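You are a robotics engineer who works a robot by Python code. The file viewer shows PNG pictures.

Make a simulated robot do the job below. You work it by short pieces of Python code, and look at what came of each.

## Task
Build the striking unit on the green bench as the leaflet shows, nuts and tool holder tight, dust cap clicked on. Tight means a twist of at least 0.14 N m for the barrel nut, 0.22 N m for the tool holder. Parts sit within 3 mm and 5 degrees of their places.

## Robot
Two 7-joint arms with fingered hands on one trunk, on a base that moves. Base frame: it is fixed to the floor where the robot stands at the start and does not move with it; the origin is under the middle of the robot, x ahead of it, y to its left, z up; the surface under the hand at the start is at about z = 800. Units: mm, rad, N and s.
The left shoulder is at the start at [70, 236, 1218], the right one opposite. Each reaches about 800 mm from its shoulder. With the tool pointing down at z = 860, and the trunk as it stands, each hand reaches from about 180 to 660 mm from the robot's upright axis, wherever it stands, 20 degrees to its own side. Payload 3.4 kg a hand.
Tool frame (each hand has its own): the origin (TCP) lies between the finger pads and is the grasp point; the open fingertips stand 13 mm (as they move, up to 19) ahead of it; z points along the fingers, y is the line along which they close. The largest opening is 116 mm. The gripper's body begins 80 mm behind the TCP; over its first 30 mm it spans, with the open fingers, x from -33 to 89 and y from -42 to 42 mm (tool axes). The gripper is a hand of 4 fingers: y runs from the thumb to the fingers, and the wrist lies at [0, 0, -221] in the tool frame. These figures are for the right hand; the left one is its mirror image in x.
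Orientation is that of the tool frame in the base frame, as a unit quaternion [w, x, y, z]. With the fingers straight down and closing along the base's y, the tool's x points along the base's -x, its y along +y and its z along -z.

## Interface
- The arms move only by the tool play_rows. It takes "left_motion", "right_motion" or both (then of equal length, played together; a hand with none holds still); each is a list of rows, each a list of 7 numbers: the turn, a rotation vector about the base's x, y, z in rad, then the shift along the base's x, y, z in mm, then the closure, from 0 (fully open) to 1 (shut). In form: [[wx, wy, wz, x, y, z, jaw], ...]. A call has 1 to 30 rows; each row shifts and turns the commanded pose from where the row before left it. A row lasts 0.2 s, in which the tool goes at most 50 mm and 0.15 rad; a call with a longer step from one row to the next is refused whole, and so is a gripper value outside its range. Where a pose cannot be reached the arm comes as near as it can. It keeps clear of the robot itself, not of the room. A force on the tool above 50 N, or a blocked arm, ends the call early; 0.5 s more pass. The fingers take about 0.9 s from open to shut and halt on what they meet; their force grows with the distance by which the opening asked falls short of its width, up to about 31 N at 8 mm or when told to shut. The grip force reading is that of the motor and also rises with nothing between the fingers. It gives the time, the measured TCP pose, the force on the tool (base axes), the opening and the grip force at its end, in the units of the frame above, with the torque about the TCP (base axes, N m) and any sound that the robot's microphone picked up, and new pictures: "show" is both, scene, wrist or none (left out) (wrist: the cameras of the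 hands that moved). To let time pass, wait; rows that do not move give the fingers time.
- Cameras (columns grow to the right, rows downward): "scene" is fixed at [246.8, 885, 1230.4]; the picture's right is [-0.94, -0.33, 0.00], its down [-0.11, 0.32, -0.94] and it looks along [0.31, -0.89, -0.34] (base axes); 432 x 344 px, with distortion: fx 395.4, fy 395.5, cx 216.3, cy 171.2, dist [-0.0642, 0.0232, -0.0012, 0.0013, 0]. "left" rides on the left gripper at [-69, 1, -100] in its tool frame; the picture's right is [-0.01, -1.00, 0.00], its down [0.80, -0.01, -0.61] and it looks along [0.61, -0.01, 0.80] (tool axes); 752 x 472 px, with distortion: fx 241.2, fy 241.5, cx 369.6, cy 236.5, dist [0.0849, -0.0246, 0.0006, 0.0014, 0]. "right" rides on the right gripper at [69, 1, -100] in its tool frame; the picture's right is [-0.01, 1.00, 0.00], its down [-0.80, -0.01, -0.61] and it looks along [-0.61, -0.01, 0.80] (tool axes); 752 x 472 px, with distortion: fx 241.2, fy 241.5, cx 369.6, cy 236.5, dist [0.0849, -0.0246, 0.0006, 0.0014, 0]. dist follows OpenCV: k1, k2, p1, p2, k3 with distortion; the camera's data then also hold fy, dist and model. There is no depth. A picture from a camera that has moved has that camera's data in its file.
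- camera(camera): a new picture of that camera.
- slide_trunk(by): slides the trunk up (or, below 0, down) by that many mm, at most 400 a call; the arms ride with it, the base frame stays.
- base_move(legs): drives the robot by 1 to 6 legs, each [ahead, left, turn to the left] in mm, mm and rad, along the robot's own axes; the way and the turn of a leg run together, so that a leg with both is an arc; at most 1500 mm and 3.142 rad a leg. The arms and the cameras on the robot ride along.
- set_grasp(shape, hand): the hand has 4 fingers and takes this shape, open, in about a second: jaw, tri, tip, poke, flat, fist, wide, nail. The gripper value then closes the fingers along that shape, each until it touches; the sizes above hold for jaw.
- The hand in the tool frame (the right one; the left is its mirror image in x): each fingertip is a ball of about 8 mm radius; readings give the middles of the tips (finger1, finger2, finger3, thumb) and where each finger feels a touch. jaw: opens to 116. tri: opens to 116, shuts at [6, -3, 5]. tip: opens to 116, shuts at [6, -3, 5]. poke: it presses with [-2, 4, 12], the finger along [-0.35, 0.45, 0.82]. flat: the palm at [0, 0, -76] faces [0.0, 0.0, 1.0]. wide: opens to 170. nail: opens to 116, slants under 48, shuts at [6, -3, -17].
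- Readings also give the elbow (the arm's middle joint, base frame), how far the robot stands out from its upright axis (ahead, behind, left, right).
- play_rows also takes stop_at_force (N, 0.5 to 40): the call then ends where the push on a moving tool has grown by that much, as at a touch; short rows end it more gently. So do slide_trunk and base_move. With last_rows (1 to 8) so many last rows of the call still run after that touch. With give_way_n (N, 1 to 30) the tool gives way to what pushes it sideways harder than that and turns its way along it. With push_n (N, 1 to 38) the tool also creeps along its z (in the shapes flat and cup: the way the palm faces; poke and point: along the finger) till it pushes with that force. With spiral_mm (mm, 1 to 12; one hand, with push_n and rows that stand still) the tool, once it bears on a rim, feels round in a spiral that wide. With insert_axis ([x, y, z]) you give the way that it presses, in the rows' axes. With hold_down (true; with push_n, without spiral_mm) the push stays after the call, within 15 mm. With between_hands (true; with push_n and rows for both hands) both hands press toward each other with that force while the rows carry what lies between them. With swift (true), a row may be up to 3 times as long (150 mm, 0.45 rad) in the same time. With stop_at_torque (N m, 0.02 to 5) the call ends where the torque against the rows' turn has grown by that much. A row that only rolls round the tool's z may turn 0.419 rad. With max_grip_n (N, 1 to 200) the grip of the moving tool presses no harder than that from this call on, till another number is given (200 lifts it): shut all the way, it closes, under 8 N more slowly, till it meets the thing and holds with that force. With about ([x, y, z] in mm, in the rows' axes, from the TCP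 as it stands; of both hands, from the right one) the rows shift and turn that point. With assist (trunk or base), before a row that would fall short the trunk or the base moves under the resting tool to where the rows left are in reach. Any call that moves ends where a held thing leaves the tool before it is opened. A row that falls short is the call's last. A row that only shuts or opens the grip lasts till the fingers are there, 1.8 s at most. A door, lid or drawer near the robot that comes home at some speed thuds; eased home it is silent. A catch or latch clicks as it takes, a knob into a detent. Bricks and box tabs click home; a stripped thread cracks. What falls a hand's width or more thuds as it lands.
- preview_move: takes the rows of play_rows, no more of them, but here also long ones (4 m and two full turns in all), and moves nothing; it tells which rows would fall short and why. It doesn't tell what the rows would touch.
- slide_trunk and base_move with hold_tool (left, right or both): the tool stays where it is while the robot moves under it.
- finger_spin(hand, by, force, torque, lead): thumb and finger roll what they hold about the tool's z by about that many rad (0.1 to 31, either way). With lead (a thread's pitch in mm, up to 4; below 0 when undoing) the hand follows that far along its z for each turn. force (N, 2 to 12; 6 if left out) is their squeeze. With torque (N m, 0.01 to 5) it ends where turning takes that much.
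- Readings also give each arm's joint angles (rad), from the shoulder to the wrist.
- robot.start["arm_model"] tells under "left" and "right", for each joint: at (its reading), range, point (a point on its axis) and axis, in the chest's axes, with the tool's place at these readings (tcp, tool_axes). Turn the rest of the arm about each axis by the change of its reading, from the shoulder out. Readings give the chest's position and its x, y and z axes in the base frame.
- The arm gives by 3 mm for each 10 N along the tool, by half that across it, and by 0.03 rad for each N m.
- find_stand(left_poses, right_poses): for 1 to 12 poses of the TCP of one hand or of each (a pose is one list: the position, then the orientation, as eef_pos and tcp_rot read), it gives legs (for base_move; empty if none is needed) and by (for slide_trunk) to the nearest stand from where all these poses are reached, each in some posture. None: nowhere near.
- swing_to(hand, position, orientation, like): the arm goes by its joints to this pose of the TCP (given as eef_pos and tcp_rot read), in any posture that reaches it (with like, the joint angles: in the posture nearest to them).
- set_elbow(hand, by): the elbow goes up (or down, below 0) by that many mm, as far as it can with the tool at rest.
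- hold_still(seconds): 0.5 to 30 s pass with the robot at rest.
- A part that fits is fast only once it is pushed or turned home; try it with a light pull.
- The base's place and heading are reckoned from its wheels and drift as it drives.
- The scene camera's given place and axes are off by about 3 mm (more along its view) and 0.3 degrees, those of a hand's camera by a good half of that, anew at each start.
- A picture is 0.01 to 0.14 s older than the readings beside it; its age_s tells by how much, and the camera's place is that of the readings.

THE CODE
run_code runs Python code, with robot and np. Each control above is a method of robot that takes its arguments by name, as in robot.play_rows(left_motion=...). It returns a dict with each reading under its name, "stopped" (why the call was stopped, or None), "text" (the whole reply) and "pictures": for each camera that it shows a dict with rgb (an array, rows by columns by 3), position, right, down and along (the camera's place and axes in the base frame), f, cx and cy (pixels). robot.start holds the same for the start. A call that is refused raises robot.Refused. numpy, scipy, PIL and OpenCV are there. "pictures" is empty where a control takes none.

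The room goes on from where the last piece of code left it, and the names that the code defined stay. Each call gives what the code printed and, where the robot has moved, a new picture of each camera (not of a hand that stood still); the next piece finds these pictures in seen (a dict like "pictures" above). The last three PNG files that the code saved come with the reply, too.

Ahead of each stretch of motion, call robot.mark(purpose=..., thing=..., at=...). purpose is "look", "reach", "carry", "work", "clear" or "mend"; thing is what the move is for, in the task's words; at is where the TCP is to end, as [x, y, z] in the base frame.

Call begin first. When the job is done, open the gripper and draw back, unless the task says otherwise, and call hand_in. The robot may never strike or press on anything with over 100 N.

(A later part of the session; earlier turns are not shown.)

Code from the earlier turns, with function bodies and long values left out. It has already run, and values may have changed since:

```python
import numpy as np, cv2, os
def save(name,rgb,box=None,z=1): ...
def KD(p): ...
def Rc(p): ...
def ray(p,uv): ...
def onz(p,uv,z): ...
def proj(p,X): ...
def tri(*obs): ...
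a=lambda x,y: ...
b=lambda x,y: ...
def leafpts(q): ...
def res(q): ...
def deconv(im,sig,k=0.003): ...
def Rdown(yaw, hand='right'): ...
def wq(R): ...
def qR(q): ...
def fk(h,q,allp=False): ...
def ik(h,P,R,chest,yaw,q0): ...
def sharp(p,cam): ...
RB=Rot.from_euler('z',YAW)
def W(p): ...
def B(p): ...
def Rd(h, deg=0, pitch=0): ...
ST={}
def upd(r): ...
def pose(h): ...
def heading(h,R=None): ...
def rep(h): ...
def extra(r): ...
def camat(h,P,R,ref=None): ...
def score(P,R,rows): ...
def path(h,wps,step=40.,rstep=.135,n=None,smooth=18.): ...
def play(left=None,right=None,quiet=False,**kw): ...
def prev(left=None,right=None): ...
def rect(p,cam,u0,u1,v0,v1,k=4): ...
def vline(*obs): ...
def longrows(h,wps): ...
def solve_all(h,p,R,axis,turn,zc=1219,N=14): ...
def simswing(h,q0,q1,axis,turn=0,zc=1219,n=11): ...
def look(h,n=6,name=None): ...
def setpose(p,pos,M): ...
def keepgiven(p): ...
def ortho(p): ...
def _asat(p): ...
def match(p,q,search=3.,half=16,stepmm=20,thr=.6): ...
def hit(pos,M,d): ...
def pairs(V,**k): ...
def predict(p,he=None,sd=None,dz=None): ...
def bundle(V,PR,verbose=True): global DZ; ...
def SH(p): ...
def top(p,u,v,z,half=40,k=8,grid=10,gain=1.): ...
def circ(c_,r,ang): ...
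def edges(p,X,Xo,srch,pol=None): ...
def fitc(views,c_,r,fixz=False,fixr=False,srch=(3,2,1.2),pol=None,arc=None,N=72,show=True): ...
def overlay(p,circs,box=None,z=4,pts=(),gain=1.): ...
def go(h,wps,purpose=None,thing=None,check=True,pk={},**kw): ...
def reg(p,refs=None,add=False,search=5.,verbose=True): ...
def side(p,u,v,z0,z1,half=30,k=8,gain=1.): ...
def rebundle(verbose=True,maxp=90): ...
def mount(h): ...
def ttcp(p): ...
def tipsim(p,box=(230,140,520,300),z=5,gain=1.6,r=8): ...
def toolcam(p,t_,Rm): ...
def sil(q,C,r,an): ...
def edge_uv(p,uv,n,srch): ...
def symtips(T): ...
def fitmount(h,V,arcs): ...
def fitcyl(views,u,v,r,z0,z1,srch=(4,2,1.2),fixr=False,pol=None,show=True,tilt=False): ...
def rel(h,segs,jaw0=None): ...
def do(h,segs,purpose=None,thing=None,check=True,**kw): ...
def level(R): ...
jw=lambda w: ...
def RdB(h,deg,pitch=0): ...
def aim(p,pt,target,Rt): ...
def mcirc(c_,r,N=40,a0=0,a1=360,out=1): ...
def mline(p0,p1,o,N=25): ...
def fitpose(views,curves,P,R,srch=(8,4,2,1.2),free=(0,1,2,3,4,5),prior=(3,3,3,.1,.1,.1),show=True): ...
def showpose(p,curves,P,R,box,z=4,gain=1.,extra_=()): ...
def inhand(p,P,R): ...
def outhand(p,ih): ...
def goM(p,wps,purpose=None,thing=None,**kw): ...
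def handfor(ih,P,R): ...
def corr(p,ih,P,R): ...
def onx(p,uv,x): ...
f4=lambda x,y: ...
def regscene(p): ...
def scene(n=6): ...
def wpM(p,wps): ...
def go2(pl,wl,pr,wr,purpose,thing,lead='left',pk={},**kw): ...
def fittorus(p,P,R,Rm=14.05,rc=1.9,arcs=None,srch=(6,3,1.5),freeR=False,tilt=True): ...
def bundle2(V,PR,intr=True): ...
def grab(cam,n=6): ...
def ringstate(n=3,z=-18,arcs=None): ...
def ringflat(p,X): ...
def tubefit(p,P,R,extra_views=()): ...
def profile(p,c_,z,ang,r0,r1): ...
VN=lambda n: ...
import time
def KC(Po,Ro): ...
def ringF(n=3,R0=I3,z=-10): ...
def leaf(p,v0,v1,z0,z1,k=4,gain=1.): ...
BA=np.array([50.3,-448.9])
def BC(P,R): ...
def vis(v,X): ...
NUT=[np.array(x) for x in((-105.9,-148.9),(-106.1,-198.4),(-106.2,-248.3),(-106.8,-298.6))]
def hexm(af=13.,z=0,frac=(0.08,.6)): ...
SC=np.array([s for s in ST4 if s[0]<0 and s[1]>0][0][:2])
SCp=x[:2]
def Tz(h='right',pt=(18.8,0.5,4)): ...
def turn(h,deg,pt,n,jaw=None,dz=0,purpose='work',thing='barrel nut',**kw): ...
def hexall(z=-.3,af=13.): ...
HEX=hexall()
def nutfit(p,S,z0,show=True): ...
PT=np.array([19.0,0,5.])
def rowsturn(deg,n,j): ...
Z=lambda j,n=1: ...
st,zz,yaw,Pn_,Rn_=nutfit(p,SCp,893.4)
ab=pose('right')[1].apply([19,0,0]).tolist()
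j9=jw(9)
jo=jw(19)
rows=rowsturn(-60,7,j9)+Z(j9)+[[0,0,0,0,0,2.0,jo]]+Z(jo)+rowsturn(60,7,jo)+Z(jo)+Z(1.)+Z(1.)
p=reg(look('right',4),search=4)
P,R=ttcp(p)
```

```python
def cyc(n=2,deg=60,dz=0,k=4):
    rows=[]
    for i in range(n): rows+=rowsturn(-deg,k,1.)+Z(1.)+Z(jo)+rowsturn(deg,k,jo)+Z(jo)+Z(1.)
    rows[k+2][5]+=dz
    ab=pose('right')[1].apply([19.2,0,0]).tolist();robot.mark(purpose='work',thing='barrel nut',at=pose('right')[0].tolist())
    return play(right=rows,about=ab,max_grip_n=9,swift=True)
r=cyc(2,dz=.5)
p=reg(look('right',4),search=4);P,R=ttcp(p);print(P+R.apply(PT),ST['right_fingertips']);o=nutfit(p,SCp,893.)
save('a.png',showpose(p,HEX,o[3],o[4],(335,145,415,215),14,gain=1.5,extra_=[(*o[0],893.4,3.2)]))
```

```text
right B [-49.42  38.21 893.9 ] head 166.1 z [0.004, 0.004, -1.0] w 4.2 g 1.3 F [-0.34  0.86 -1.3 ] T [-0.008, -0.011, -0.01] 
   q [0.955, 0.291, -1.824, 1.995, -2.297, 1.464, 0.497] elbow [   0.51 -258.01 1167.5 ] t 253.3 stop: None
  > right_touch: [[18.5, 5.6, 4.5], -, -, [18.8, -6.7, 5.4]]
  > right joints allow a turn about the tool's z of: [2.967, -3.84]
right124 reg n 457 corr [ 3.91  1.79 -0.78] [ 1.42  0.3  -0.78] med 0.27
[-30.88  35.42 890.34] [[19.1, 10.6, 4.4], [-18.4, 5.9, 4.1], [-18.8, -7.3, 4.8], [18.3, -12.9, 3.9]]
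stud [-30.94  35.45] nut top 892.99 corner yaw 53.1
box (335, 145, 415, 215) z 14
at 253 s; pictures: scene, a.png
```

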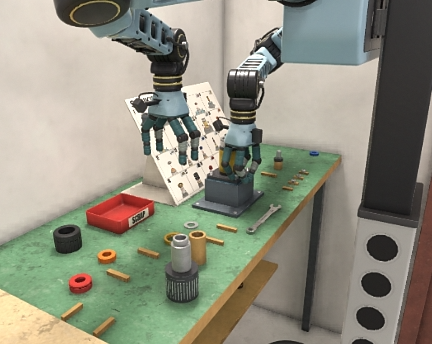

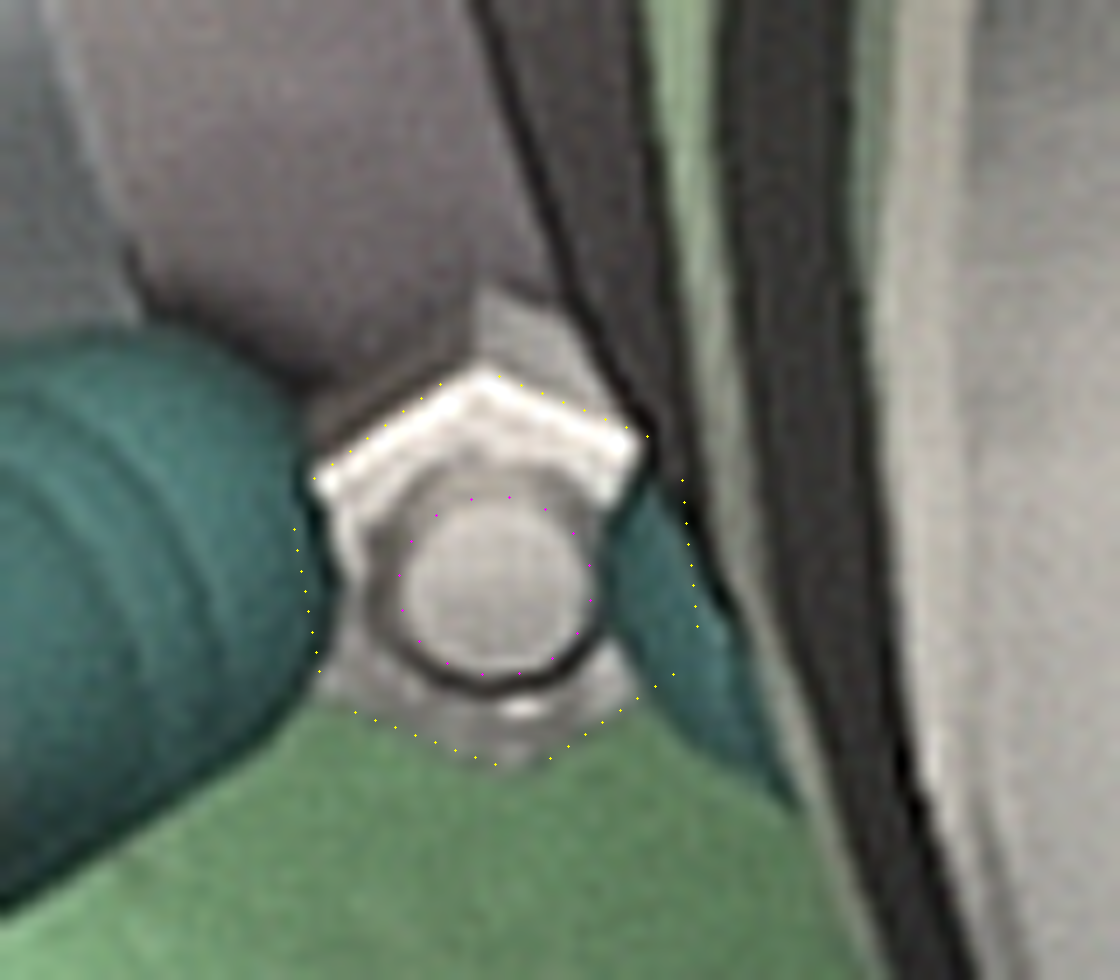

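```python
def spinrows(h,loops=2,w=17.,D=12.5,end=True,dz=0.):
    a=w/2+8;R=pose(h)[1];pts=[np.zeros(2)]
    arc=lambda f0,f1,s:[D*np.array([np.cos(f),np.sin(f)])-[0,s*a] for f in np.radians(np.linspace(f0,f1,5))]
    pts.append(np.array([8.5,-2.5]))
    for i in range(loops):
        pts+=arc(52,148,1)+[np.array([-13.,-6.5]),np.array([-13.,6.5])]+arc(212,308,-1)+[np.array([9.5,3.5])]
        if i<loops-1: pts+=[np.array([9.5,-3.5])]
    pts.append(np.zeros(2));dd=np.diff(np.array(pts),axis=0);rows=[]
    for d in dd:
        v=R.apply([d[0],d[1],0]);rows.append([0,0,0,float(v[0]),float(v[1]),dz/len(dd),jw(w)])
    return rows
ab=pose('right')[1].apply([19.2,0,0]).tolist();robot.mark(purpose='work',thing='barrel nut',at=pose('right')[0].tolist())
r=play(right=Z(1.)+rowsturn(-31,4,1.)+Z(1.)+[[0,0,0,0,0,1.6,jw(17)]]+Z(jw(17)),about=ab,max_grip_n=9)
print(ST['right_fingertips'])
rows=spinrows('right');print(len(rows))
r=play(right=rows)
ab=pose('right')[1].apply([19.2,0,0]).tolist()
r=play(right=rowsturn(31,4,jw(19))+Z(jw(19)),about=ab)
p=reg(look('right',4),search=4);P,R=ttcp(p);print(P+R.apply(PT),ST['right_fingertips']);o=nutfit(p,SCp,892.)
save('a.png',showpose(p,HEX,o[3],o[4],(335,145,415,215),14,gain=1.5,extra_=[(*o[0],893.4,3.2)]))
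```

```text
right B [-46.08  47.67 896.4 ] head 135.1 z [0.006, 0.004, -1.0] w 19.1 g 0.0 F [ 0.76  0.32 -0.8 ] T [0.013, -0.018, -0.02] 
   q [0.846, 0.283, -1.717, 1.967, -2.353, 1.545, 0.962] elbow [ -17.85 -254.09 1144.8 ] t 255.6 stop: None
  > right joints allow a turn about the tool's z of: [2.443, -4.363]
[[19.6, 22.0, 5.1], [-19.1, 15.5, 3.7], [-19.2, -14.8, 3.5], [18.2, -17.2, 4.1]]
29
right B [-45.52  47.96 896.9 ] head 135.2 z [0.003, 0.003, -1.0] w 17.0 g 0.0 F [-0.59 -0.1   0.1 ] T [-0.01, -0.002, -0.01] 
   q [0.85, 0.283, -1.714, 1.965, -2.347, 1.545, 0.958] elbow [ -14.85 -256.34 1147.8 ] t 262.0 stop: None
  > right joints allow a turn about the tool's z of: [2.443, -4.363]
right B [-51.01  38.67 896.2 ] head 166.3 z [0.0, 0.004, -1.0] w 18.8 g 0.0 F [0.49 0.08 0.2 ] T [0.01, 0.002, 0.02] 
   q [0.96, 0.293, -1.819, 2.002, -2.288, 1.47, 0.492] elbow [   0.61 -260.53 1167.  ] t 263.3 stop: None
  > right joints allow a turn about the tool's z of: [2.967, -3.84]
right125 reg n 439 corr [ 3.36  2.47 -0.27] [-0.38  0.55 -0.59] med 0.29
[-30.92  35.57 893.48] [[18.4, 17.8, 3.2], [-18.9, 17.4, 3.5], [-18.9, -17.6, 3.8], [18.7, -16.9, 4.8]]
stud [-30.97  35.34] nut top 892.99 corner yaw 20.7
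box (335, 145, 415, 215) z 14
at 263 s; pictures: scene, right, a.png
```

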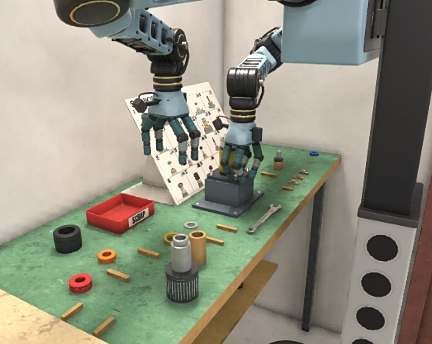

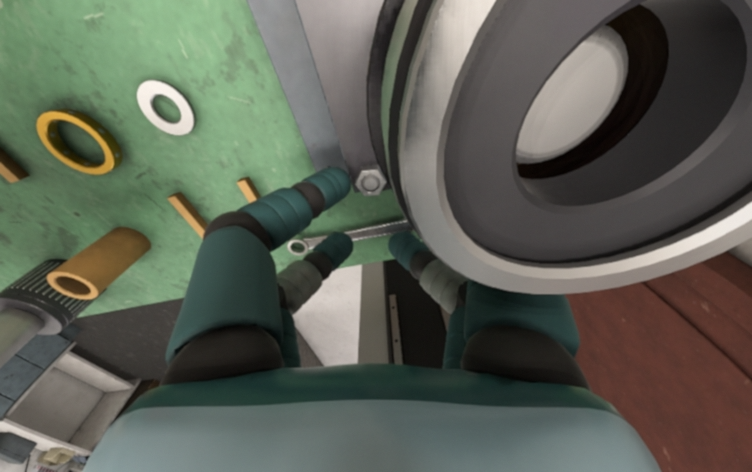

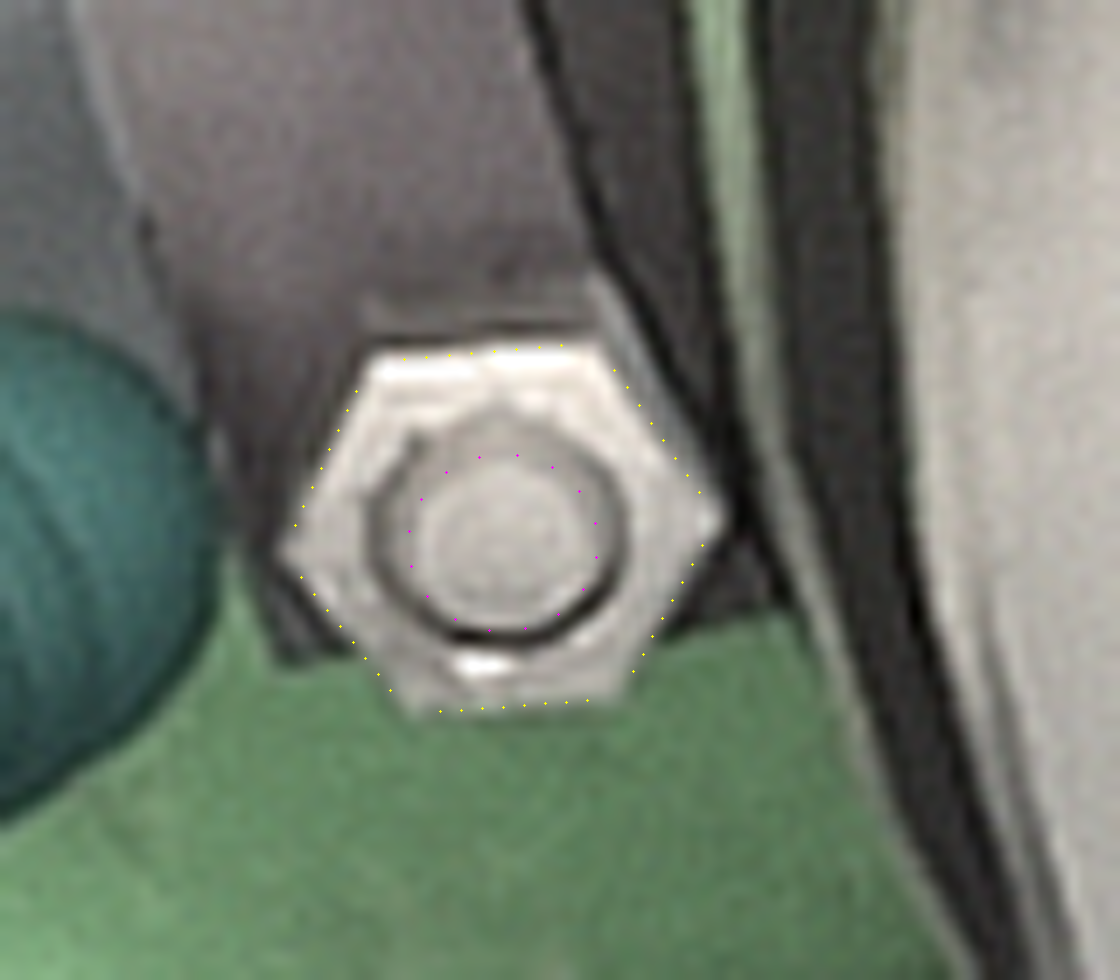

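```python
ab=pose('right')[1].apply([19.0,0,0]).tolist();robot.mark(purpose='work',thing='barrel nut',at=pose('right')[0].tolist())
r=play(right=[[0,0,0,0,0,-2.4,jw(19)]]+Z(1.)+Z(1.)+rowsturn(-31,4,1.)+Z(1.)+Z(jw(17))+Z(jw(17)),about=ab,max_grip_n=9)
print(ST['right_fingertips'])
r=play(right=spinrows('right',D=10.6))
ab=pose('right')[1].apply([19.0,0,0]).tolist()
r=play(right=rowsturn(31,4,jw(19))+Z(jw(19)),about=ab)
p=reg(look('right',4),search=4);P,R=ttcp(p);print(P+R.apply(PT),ST['right_fingertips']);o=nutfit(p,SCp,892.)
save('a.png',showpose(p,HEX,o[3],o[4],(335,145,415,215),14,gain=1.5,extra_=[(*o[0],893.4,3.2)]))
```

```text
right B [-44.59  46.59 895.9 ] head 135.2 z [-0.002, 0.001, -1.0] w 16.4 g 0.0 F [0.76 0.93 0.2 ] T [-0.025, 0.026, -0.04] 
   q [0.846, 0.283, -1.717, 1.958, -2.349, 1.541, 0.955] elbow [ -18.4  -256.31 1146.1 ] t 266.4 stop: None
  > right joints allow a turn about the tool's z of: [2.443, -4.363]
[[19.0, 16.7, 5.6], [-19.5, 16.4, 4.8], [-19.3, -16.1, 4.8], [18.2, -16.5, 4.5]]
right B [-47.37  46.24 893.6 ] head 135.2 z [0.0, 0.0, -1.0] w 15.1 g 0.0 F [0.63 0.51 0.8 ] T [-0.028, -0.015, 0.02] 
   q [0.848, 0.286, -1.721, 1.96, -2.349, 1.538, 0.955] elbow [ -13.12 -253.23 1144.2 ] t 272.9 stop: None
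  > right joints allow a turn about the tool's z of: [2.443, -4.363]
right B [-50.96  38.98 895.5 ] head 166.2 z [-0.004, 0.004, -1.0] w 17.8 g 0.1 F [ 0.18  0.74 -1.2 ] T [0.021, -0.007, 0.0] 
   q [0.956, 0.295, -1.82, 1.997, -2.288, 1.461, 0.489] elbow [   1.33 -258.69 1165.1 ] t 274.3 stop: None
  > right joints allow a turn about the tool's z of: [2.967, -3.84]
right126 reg n 436 corr [2.69 0.48 1.11] [-1.65  0.88 -1.13] med 0.28
[-31.07  35.71 891.  ] [[17.9, 17.7, 4.7], [-18.9, 17.9, 5.1], [-18.7, -17.5, 5.4], [18.1, -17.2, 5.6]]
stud [-30.87  35.46] nut top 892.85 corner yaw 3.6
box (335, 145, 415, 215) z 14
at 274 s; pictures: scene, a.png
```

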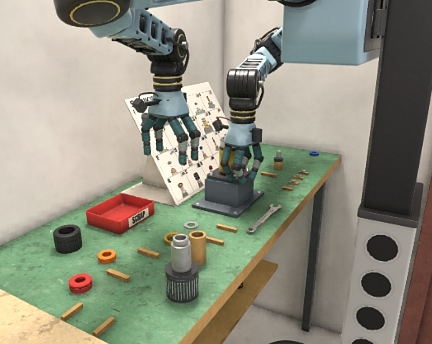

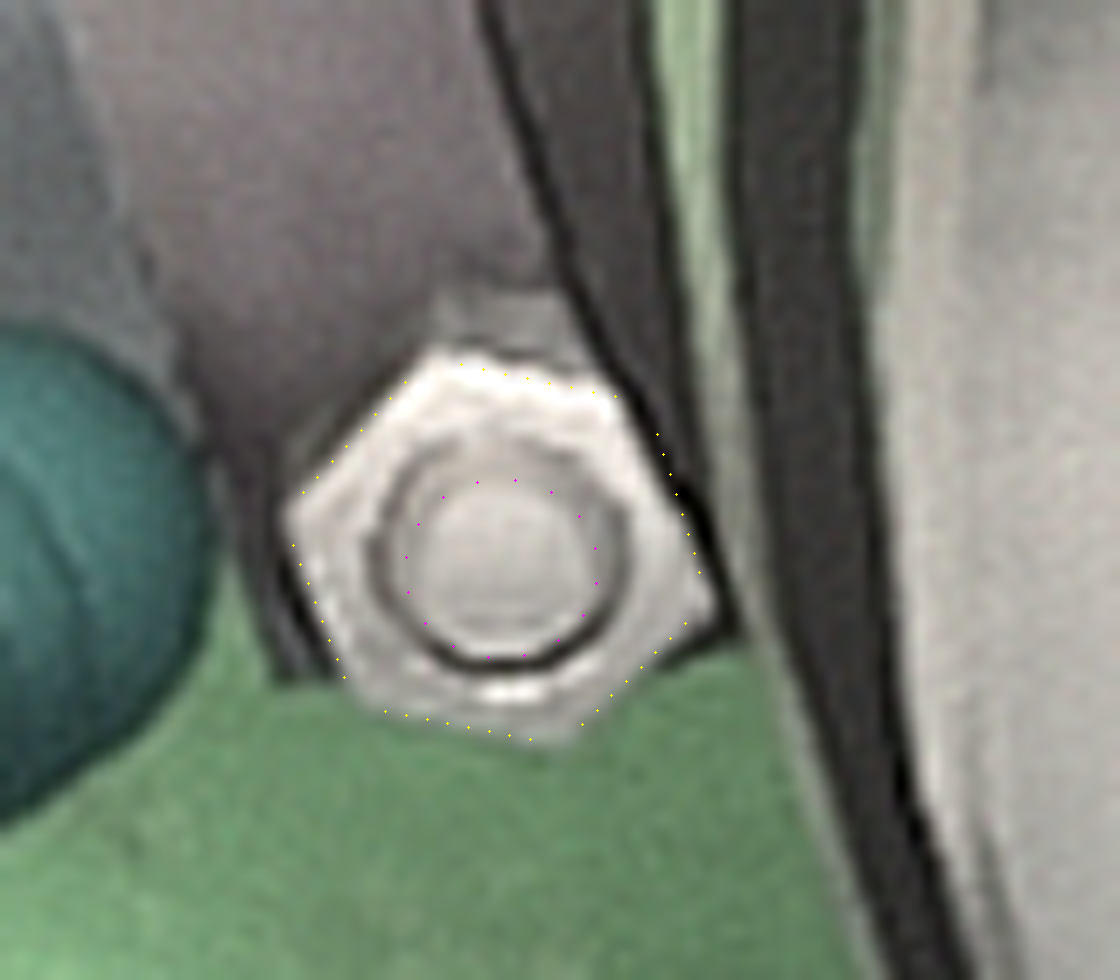

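```python
def hexpts(S,z,yaw,r=7.5):
    an=np.radians(yaw+60*np.arange(7));C=np.c_[S[0]+r*np.cos(an),S[1]+r*np.sin(an),np.full(7,z)]
    return np.concatenate([np.linspace(C[i],C[i+1],6) for i in range(6)])
def dots(v,box,z,sets,gain=1.8):
    im=overlay(v,[],box,z,gain=gain)
    for X,c in sets:
        for q in (proj(v,W(X))-box[:2]+.5)*z-.5: cv2.circle(im,(int(round(q[0])),int(round(q[1]))),1,c,-1)
    return im
v=VN('left116');U=proj(v,W(np.r_[SC,888]));bx=(int(U[0]-16),int(U[1]-16),int(U[0]+16),int(U[1]+16))
a_=dots(v,bx,18,[(hexpts(SC,893.4,20.8),(255,0,255)),(hexpts(SC,887,20.8),(255,255,0)),(circ(np.r_[SC,883],4.5,np.linspace(0,6.28,20)),(0,255,255))])
v=VN('left103');b_=dots(v,bx,18,[(circ(np.r_[SC,893.4],3.3,np.linspace(0,6.28,20)),(255,0,255)),(circ(np.r_[SC,883],4.5,np.linspace(0,6.28,20)),(0,255,255))])
save('a.png',np.hstack([a_,b_])[::-1,::-1])
V=[VN('right92'),VN('right93'),VN('R4'),VN('R55'),VN('right56')]
for a1,b1 in((1,-1),(-1,-1)): fitc(V[:3],np.r_[BA+[35*a1-.5,35*b1],811],4.45,srch=(2,1.2))
fitc([VN('R4'),VN('R10'),VN('R55')],np.r_[85.4,-414.3,811],4.45,srch=(2,1.2))
save('b.png',np.hstack([side(VN('right105'),*NUT[2],800,825,half=20,k=16,gain=1.3),side(VN('right105'),*NUT[3],800,825,half=20,k=16,gain=1.3)]))
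```

```text
box (308, 276, 340, 308) z 18
box (308, 276, 340, 308) z 18
c [  84.44 -484.43  812.28] dia 8.79 n 194 med 0.12
c [  14.84 -483.53  810.65] dia 8.93 n 204 med 0.10
c [  85.32 -414.43  810.91] dia 8.94 n 204 med 0.11
at 274 s; pictures: a.png, b.png
```

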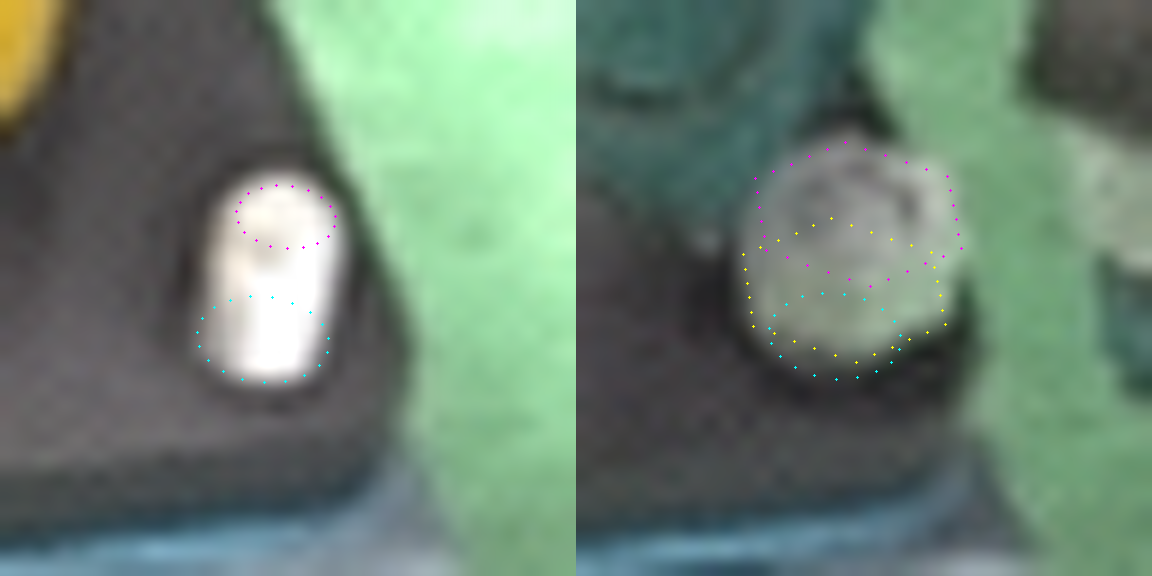

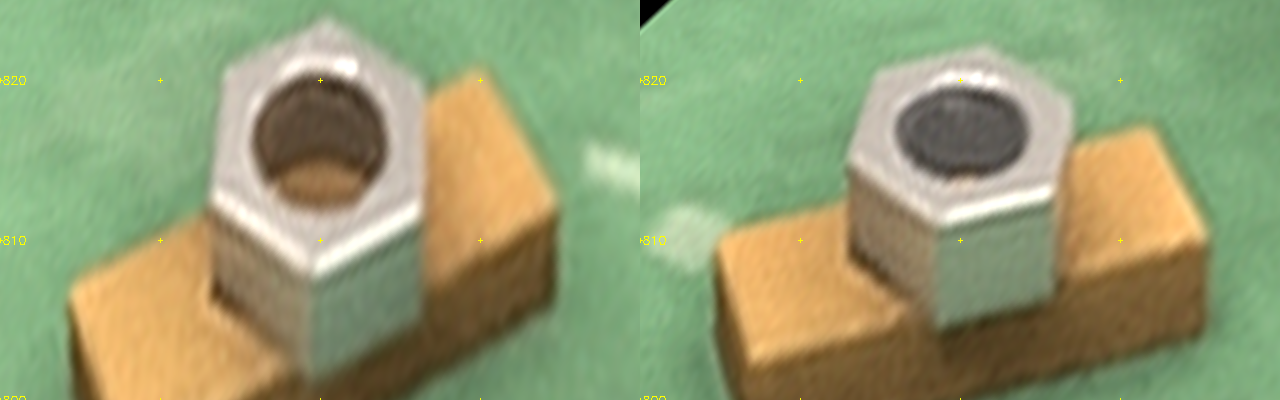

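```python
ab=pose('right')[1].apply([19.0,0,0]).tolist();robot.mark(purpose='work',thing='barrel nut',at=pose('right')[0].tolist())
r=play(right=Z(1.,3)+rowsturn(-60,7,1.)+Z(1.,3),about=ab,max_grip_n=14);print(ST['right_fingertips'],'Tz',Tz())
ab=pose('right')[1].apply([19.0,0,0]).tolist()
r=play(right=Z(jo)+rowsturn(60,4,jo)+Z(jo),about=ab,swift=True)
p=reg(look('right',4),search=4);P,R=ttcp(p);print(P+R.apply(PT),ST['right_fingertips']);o=nutfit(p,SCp,892.)
save('a.png',showpose(p,HEX,o[3],o[4],(335,145,415,215),14,gain=1.5,extra_=[(*o[0],893.4,3.2)]))
```

```text
right B [-38.4   52.76 897.3 ] head 106.0 z [0.001, -0.006, -1.0] w 4.5 g 13.9 F [-2.17 -0.35  9.  ] T [-0.182, 0.001, -0.04] 
   q [0.749, 0.271, -1.611, 1.927, -2.403, 1.611, 1.379] elbow [ -31.49 -253.66 1130.1 ] t 277.5 stop: None
  > right_touch: [[15.8, 5.4, 8.6], -, -, [16.0, -7.5, 10.1]]
  > right joints allow a turn about the tool's z of: [1.92, -4.887]
[[18.8, 6.8, 1.5], [-18.6, 5.1, 5.2], [-18.6, -5.9, 3.9], [19.3, -7.0, 2.1]] Tz 0.0012477190906110477
right B [-52.29  40.28 893.4 ] head 166.2 z [0.004, 0.004, -1.0] w 19.9 g 0.0 F [-0.69 -0.11  1.  ] T [-0.021, 0.007, -0.01] 
   q [0.955, 0.29, -1.826, 1.995, -2.297, 1.463, 0.496] elbow [  -1.6  -258.76 1166.2 ] t 280.6 stop: None
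  > right joints allow a turn about the tool's z of: [2.967, -3.84]
right127 reg n 438 corr [ 3.09  0.74 -0.27] [ 0.44  0.68 -1.31] med 0.3
[-31.14  36.16 890.34] [[19.2, 18.5, 5.0], [-19.0, 17.0, 4.8], [-19.2, -17.2, 4.1], [18.7, -18.7, 4.5]]
stud [-30.83  35.48] nut top 892.55 corner yaw 46.5
box (335, 145, 415, 215) z 14
at 281 s; pictures: scene, a.png
```

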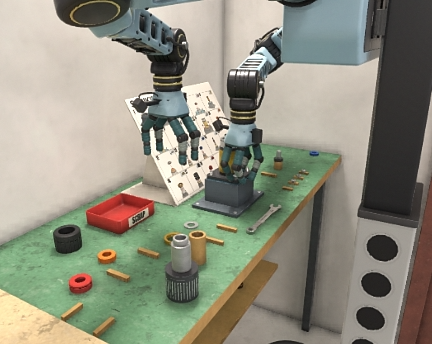

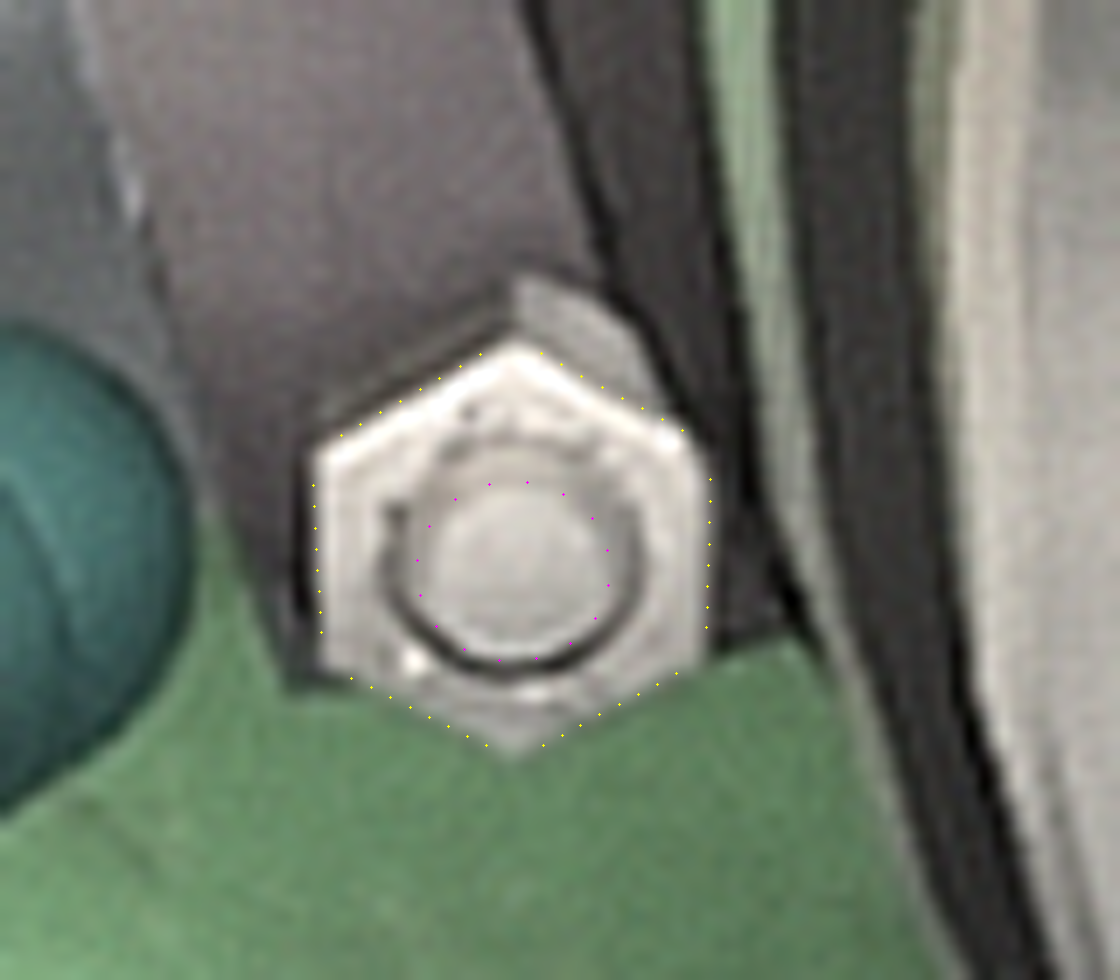

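```python
jo=jw(18)
def cyc(n=3,deg=72,d=(0,0,0),k=3,first=None,g=8,h='right'):
    """open at the start of the stroke: shut, turn, open, swing back"""
    rows=[]
    for i in range(n):
        dg=first if (first and i==0) else deg
        rows+=Z(1.)+rowsturn(-dg,k,1.)+Z(1.)+Z(jo)+rowsturn(deg,k,jo)+Z(jo)
    rows[6][3:6]=[float(x) for x in RB.apply(d)]
    ab=pose(h)[1].apply([19.0,0,0]).tolist();robot.mark(purpose='work',thing='barrel nut',at=pose(h)[0].tolist())
    return play(**{h:rows},about=ab,max_grip_n=g,swift=True)
def nutlook(S,z0,n=4):
    global p,o
    p=reg(look('right',n),search=4,verbose=False);P,R=ttcp(p);o=nutfit(p,S,z0);X=P+R.apply(PT);print('pinch point',X,'off',o[0]-X[:2])
    save('a.png',showpose(p,HEX,o[3],o[4],(335,145,415,215),10,gain=1.5,extra_=[(*o[0],893.4,3.2)]));return o[0]-X[:2],X[2],o[1],o[2]
r=cyc(3,d=(.2,-.7,.2),first=67);e=nutlook(SCp,892.)
```

```text
right B [-50.12  36.28 895.5 ] head 171.2 z [0.004, 0.004, -1.0] w 17.8 g 0.0 F [0.15 0.33 0.5 ] T [-0.005, 0.03, -0.04] 
   q [0.981, 0.297, -1.843, 2.005, -2.283, 1.447, 0.419] elbow [   3.27 -261.92 1174.6 ] t 290.2 stop: None
  > right joints allow a turn about the tool's z of: [3.142, -3.84]
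stud [-31.    35.58] nut top 892.03 corner yaw 23.5
pinch point [-30.39  34.44 891.23] off [-0.61  1.13]
box (335, 145, 415, 215) z 10
at 290 s; pictures: scene, right, a.png
```

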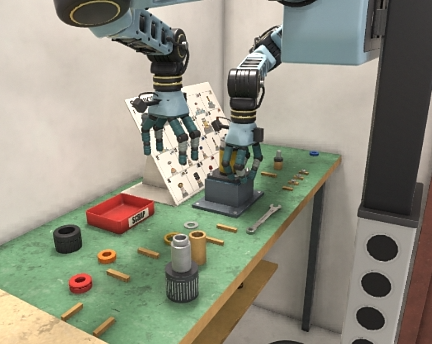

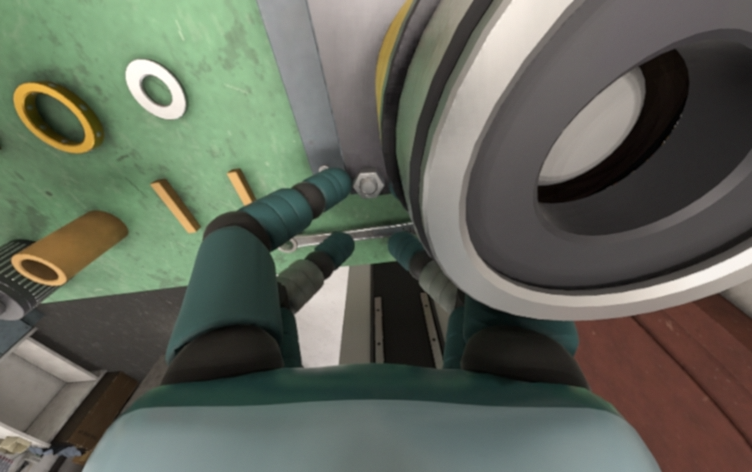

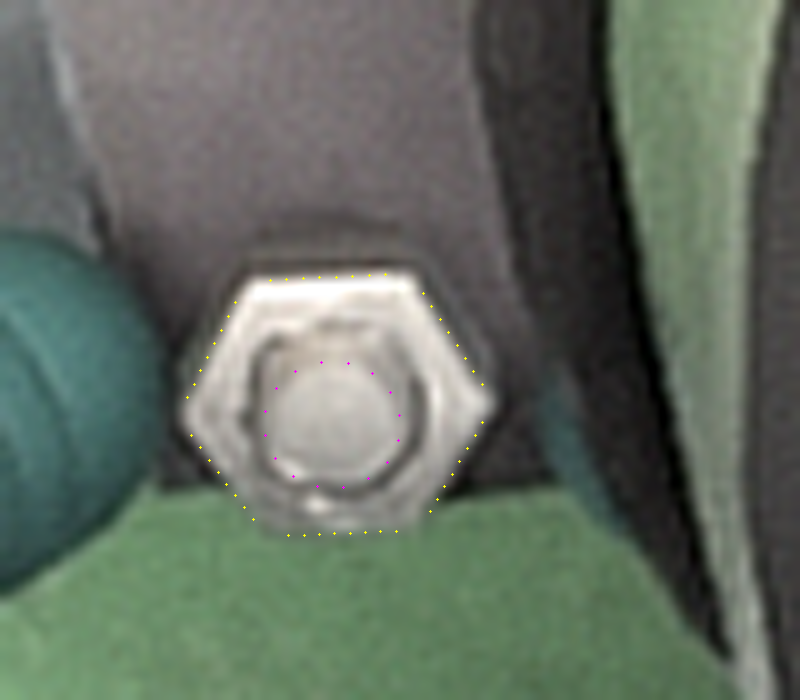

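```python
def rundown(S,e,calls,zt=890.8):
    for i in range(calls):
        off,zp,zn,yw=e
        r=cyc(3,d=(*(np.clip(off,-1.5,1.5)*.7),float(np.clip((zt-zp)*.7,-1,1))))
        if r['stopped']: break
        e=nutlook(S,zn-.3);print('turned mod 60: %.0f'%((yw-e[3])%60),'(36 if it follows)')
        if zn-e[2]<.25 or e[2]<890.0: break
    return e
e=rundown(SCp,e,3)
```

```text
right B [-51.28  37.2  893.9 ] head 171.3 z [-0.002, -0.0, -1.0] w 17.6 g 0.0 F [-0.1  -0.62 -0.5 ] T [0.033, -0.015, 0.02] 
   q [0.981, 0.286, -1.845, 1.995, -2.272, 1.447, 0.415] elbow [   5.11 -256.97 1171.7 ] t 299.6 stop: None
  > right joints allow a turn about the tool's z of: [3.142, -3.84]
stud [-30.73  35.5 ] nut top 892.02 corner yaw 57.1
pinch point [-30.99  35.95 890.31] off [ 0.26 -0.44]
box (335, 145, 415, 215) z 10
turned mod 60: 26 (36 if it follows)
at 300 s; pictures: scene, a.png
```

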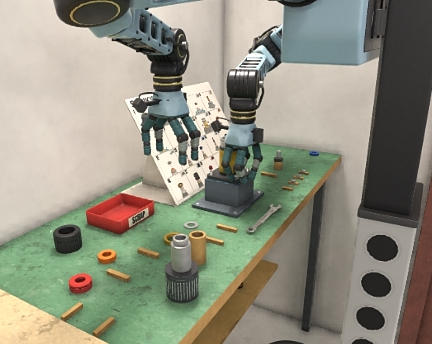

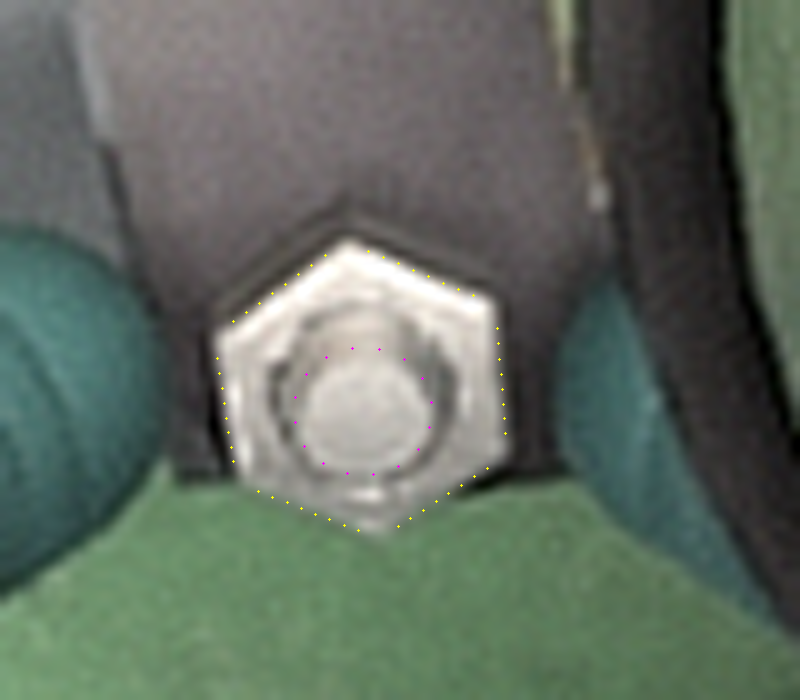

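```python
def disc(p,S):
    """centre of the stud's bright end face, by a ring template"""
    g=cv2.GaussianBlur(SH(p).astype(np.float32).mean(2),(0,0),.4);an=np.linspace(0,2*np.pi,36,endpoint=False);c=np.c_[np.cos(an),np.sin(an),0*an];best=[]
    sm=lambda X:cv2.remap(g,*[a.astype(np.float32)[None] for a in proj(p,W(X)).T],cv2.INTER_LINEAR)[0]
    for du in np.arange(-1.2,1.21,.1):
        for dv in np.arange(-1.2,1.21,.1):
            o_=np.r_[S+[du,dv],893.4];best.append((float(np.clip(sm(o_+2.6*c)-sm(o_+3.6*c),-10,12).mean()),du,dv))
    b=max(best);return S+b[1:]
def nutfit2(p,S,z0):
    st,_,yaw,Pn_,Rn_=nutfit(p,S,z0,show=False);st=disc(p,S)
    C=B(p['position']);dd=(Pn_-C)/(Pn_-C)[2];e_=dd[:2]/np.linalg.norm(dd[:2]);zz=Pn_[2]+((st[:2]-Pn_[:2])@e_)/(dd[:2]@e_)
    print(p['name'],'stud',st,'nut top %.2f'%zz,'corner yaw %.1f'%yaw);return st,zz,yaw,Pn_,Rn_
for n_,z_ in(('right117',893.4),('right120',893.4),('right125',893),('right127',892.5),('right128',892),('right129',891)): nutfit2(VN(n_),SCp,z_)
def nutlook(S,z0,n=5):
    global p,o
    p=reg(look('right',n),search=4,verbose=False);P,R=ttcp(p);o=nutfit2(p,S,z0);X=P+R.apply(PT);print('pinch point',X,'off',o[0]-X[:2])
    save('a.png',showpose(p,HEX,o[3],o[4],(335,145,415,215),10,gain=1.5,extra_=[(*o[0],893.4,3.1)]));return o[0]-X[:2],X[2],o[1],o[2]
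r=cyc(3,d=(.1,-.3,.2));e=nutlook(SCp,890.5)
```

```text
right117 stud [-30.76  35.29] nut top 894.40 corner yaw 20.8
right120 stud [-30.76  35.59] nut top 894.06 corner yaw 47.0
right125 stud [-30.96  35.89] nut top 892.71 corner yaw 20.7
right127 stud [-30.86  35.79] nut top 892.31 corner yaw 46.5
right128 stud [-31.06  35.39] nut top 891.98 corner yaw 23.5
right129 stud [-30.86  35.29] nut top 891.77 corner yaw 57.0
right B [-50.91  36.76 893.5 ] head 171.2 z [0.004, 0.002, -1.0] w 18.2 g 0.1 F [-0.32 -0.56  2.3 ] T [-0.01, -0.002, -0.03] 
   q [0.984, 0.293, -1.848, 2.0, -2.278, 1.442, 0.421] elbow [   4.17 -256.82 1174.1 ] t 308.9 stop: None
  > right joints allow a turn about the tool's z of: [3.142, -3.84]
right130 stud [-31.16  35.49] nut top 890.64 corner yaw 49.6
pinch point [-30.32  34.75 890.43] off [-0.85  0.74]
box (335, 145, 415, 215) z 10
at 309 s; pictures: scene, a.png
```

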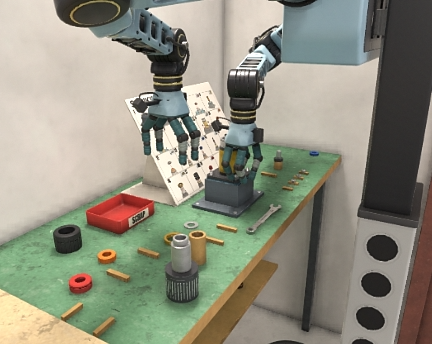

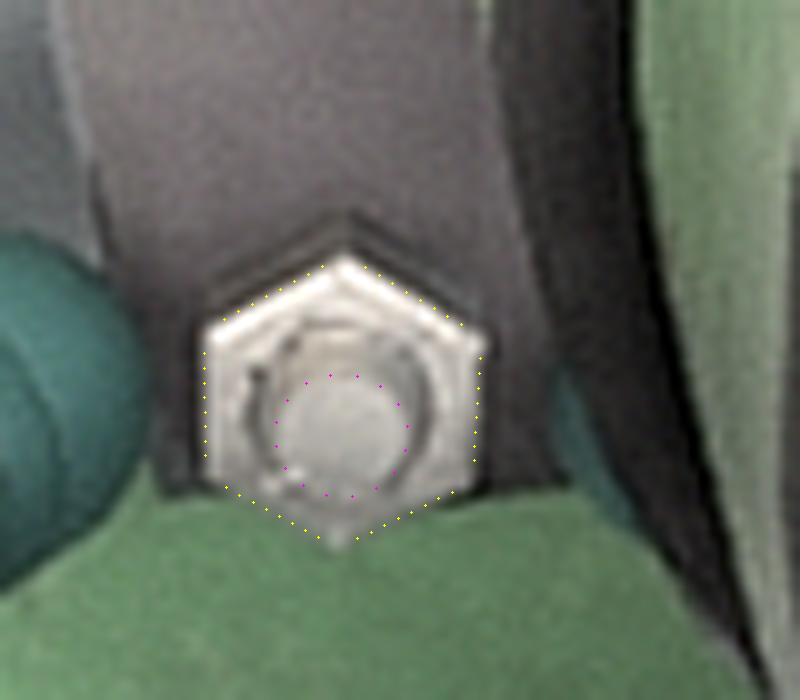

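```python
ab=pose('right')[1].apply([19.0,0,0]).tolist();robot.mark(purpose='work',thing='barrel nut',at=pose('right')[0].tolist())
r=play(right=[[0,0,0,*map(float,RB.apply([-.7,.6,.2])),jo]]+Z(1.,2)+rowsturn(-72,9,1.)+Z(1.,4),about=ab,max_grip_n=8);print(ST['right_fingertips'],'Tz',Tz())
p=reg(look('right',4),search=4,verbose=False);P,R=ttcp(p);print(P+R.apply(PT))
save('b.png',overlay(p,[(*SC,893.4,3.1)],(335,145,415,215),10,gain=1.5))
```

```text
right B [-35.67  52.79 897.6 ] head 99.0 z [0.001, -0.006, -1.0] w 4.1 g 8.4 F [-1.03 -1.18  7.6 ] T [-0.168, -0.027, 0.01] 
   q [0.735, 0.267, -1.595, 1.922, -2.417, 1.623, 1.489] elbow [ -34.88 -247.72 1128.1 ] t 312.3 stop: None
  > right_touch: [[17.4, 7.1, 11.0], -, -, [20.9, -7.7, 10.4]]
  > right joints allow a turn about the tool's z of: [1.92, -4.887]
[[18.1, 5.9, 3.3], [-19.1, 5.8, 4.0], [-18.5, -5.7, 3.6], [19.5, -7.2, 1.9]] Tz 0.03203179616448003
[-30.82  36.5  893.74]
box (335, 145, 415, 215) z 10
at 312 s; pictures: scene, right, b.png
```

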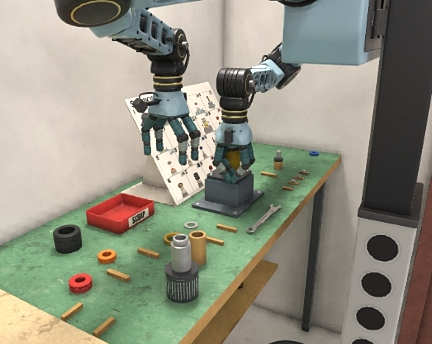

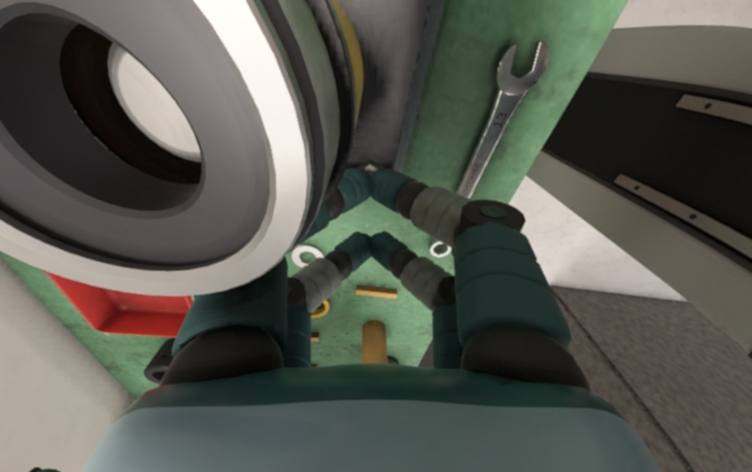

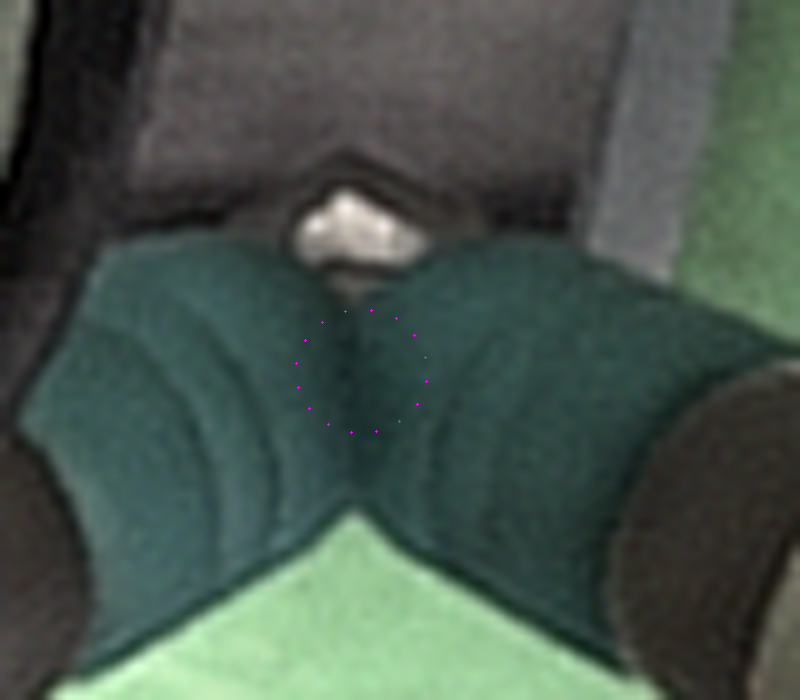

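```python
def hard(g=16,back=60,deg=60,d=(0,0,0),lim=.3,h='right',n=7):
    ab=pose(h)[1].apply([19.0,0,0]).tolist();robot.mark(purpose='work',thing='barrel nut',at=pose(h)[0].tolist())
    if back:
        rows=Z(jo)+rowsturn(back,3,jo)+Z(jo);rows[2][3:6]=[float(x) for x in RB.apply(d)];play(**{h:rows},about=ab,swift=True,quiet=True)
    ab=pose(h)[1].apply([19.0,0,0]).tolist()
    r=play(**{h:Z(1.)+rowsturn(-deg,n,1.)+Z(1.,3)},about=ab,max_grip_n=g,stop_at_torque=lim);print(ST[h+'_fingertips'],'Tz %.3f'%Tz(h,(19,0,10)))
    global p
    p=reg(look(h,4),search=4,verbose=False);P,R=ttcp(p);print('pinch point',P+R.apply(PT));return overlay(p,[],(335,145,415,215),7,gain=1.7)
ims=[hard(d=(-.2,-.6,0))]
if Tz('right',(19,0,10))<.07 and not ST['stopped']: ims.append(hard())
save('b.png',np.hstack(ims))
```

```text
> right joints allow a turn about the tool's z of: [2.967, -4.014]
right B [-36.43  51.86 896.4 ] head 99.0 z [-0.002, -0.006, -1.0] w 1.1 g 15.9 F [-2.12 -2.57 11.1 ] T [-0.211, -0.014, -0.03] 
   q [0.735, 0.269, -1.595, 1.922, -2.414, 1.623, 1.485] elbow [ -35.14 -253.03 1125.8 ] t 318.1 stop: None
  > right_touch: [[18.5, 4.2, 10.8], -, -, [18.3, -7.1, 12.0]]
  > right joints allow a turn about the tool's z of: [1.92, -4.887]
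[[19.4, 5.2, 3.5], [-19.1, 3.6, 4.0], [-19.3, -4.5, 4.1], [18.3, -7.3, 2.9]] Tz 0.017
pinch point [-31.6   35.27 893.84]
box (335, 145, 415, 215) z 7
  > right joints allow a turn about the tool's z of: [2.967, -4.014]
right B [-36.53  53.77 895.3 ] head 99.3 z [-0.0, -0.007, -1.0] w 4.7 g 4.9 F [-0.78 -1.44  5.4 ] T [-0.082, 0.007, -0.02] 
   q [0.733, 0.265, -1.599, 1.918, -2.421, 1.62, 1.484] elbow [ -34.47 -252.11 1126.7 ] t 324.0 stop: None
  > right_touch: [[17.3, 7.6, 9.8], -, -, [20.2, -7.9, 8.6]]
  > right joints allow a turn about the tool's z of: [1.92, -4.887]
[[18.7, 6.2, 3.6], [-18.9, 6.3, 5.5], [-19.1, -5.9, 5.5], [19.3, -11.2, 2.8]] Tz -0.001
pinch point [-31.02  36.82 892.27]
box (335, 145, 415, 215) z 7
at 324 s; pictures: scene, b.png
```

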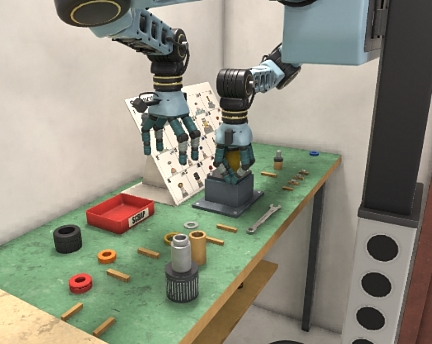

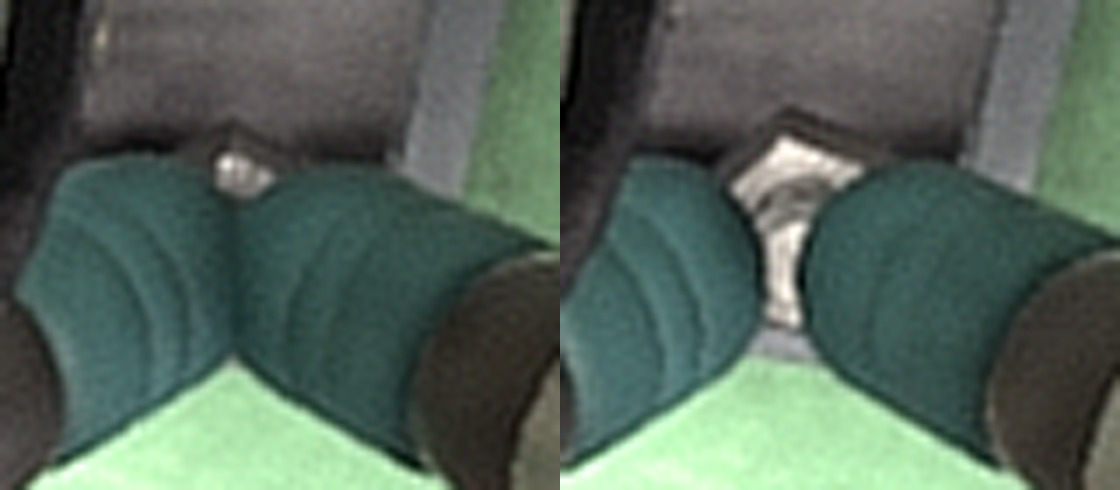

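```python
ab=pose('right')[1].apply([19.0,0,0]).tolist()
r=play(right=Z(jo)+rowsturn(68,3,jo)+Z(jo,2),about=ab,swift=True)
e=nutlook(SCp,889.8);pl=reg(look('left',6),search=4)
U=proj(pl,W(np.r_[SC,888]));bx=(int(U[0]-16),int(U[1]-16),int(U[0]+16),int(U[1]+16))
save('b.png',dots(pl,bx,18,[(hexpts(SC,889.5,e[3]),(255,0,255)),(hexpts(SC,883,e[3]),(255,255,0))])[::-1,::-1])
```

```text
right B [-50.53  38.85 893.5 ] head 167.4 z [0.0, 0.006, -1.0] w 17.2 g 0.0 F [ 0.2   0.03 -0.2 ] T [-0.043, 0.013, -0.01] 
   q [0.967, 0.29, -1.834, 1.998, -2.286, 1.454, 0.482] elbow [   2.34 -256.81 1166.8 ] t 327.0 stop: None
  > right joints allow a turn about the tool's z of: [2.967, -3.84]
right134 stud [-30.66  35.79] nut top 891.06 corner yaw 49.5
pinch point [-31.69  35.84 890.57] off [ 1.02 -0.05]
box (335, 145, 415, 215) z 10
left135 reg n 971 corr [-0.26 -1.1  -0.41] [2.55 1.34 1.04] med 0.27
box (308, 276, 340, 308) z 18
at 327 s; pictures: scene, right, a.png, b.png
```

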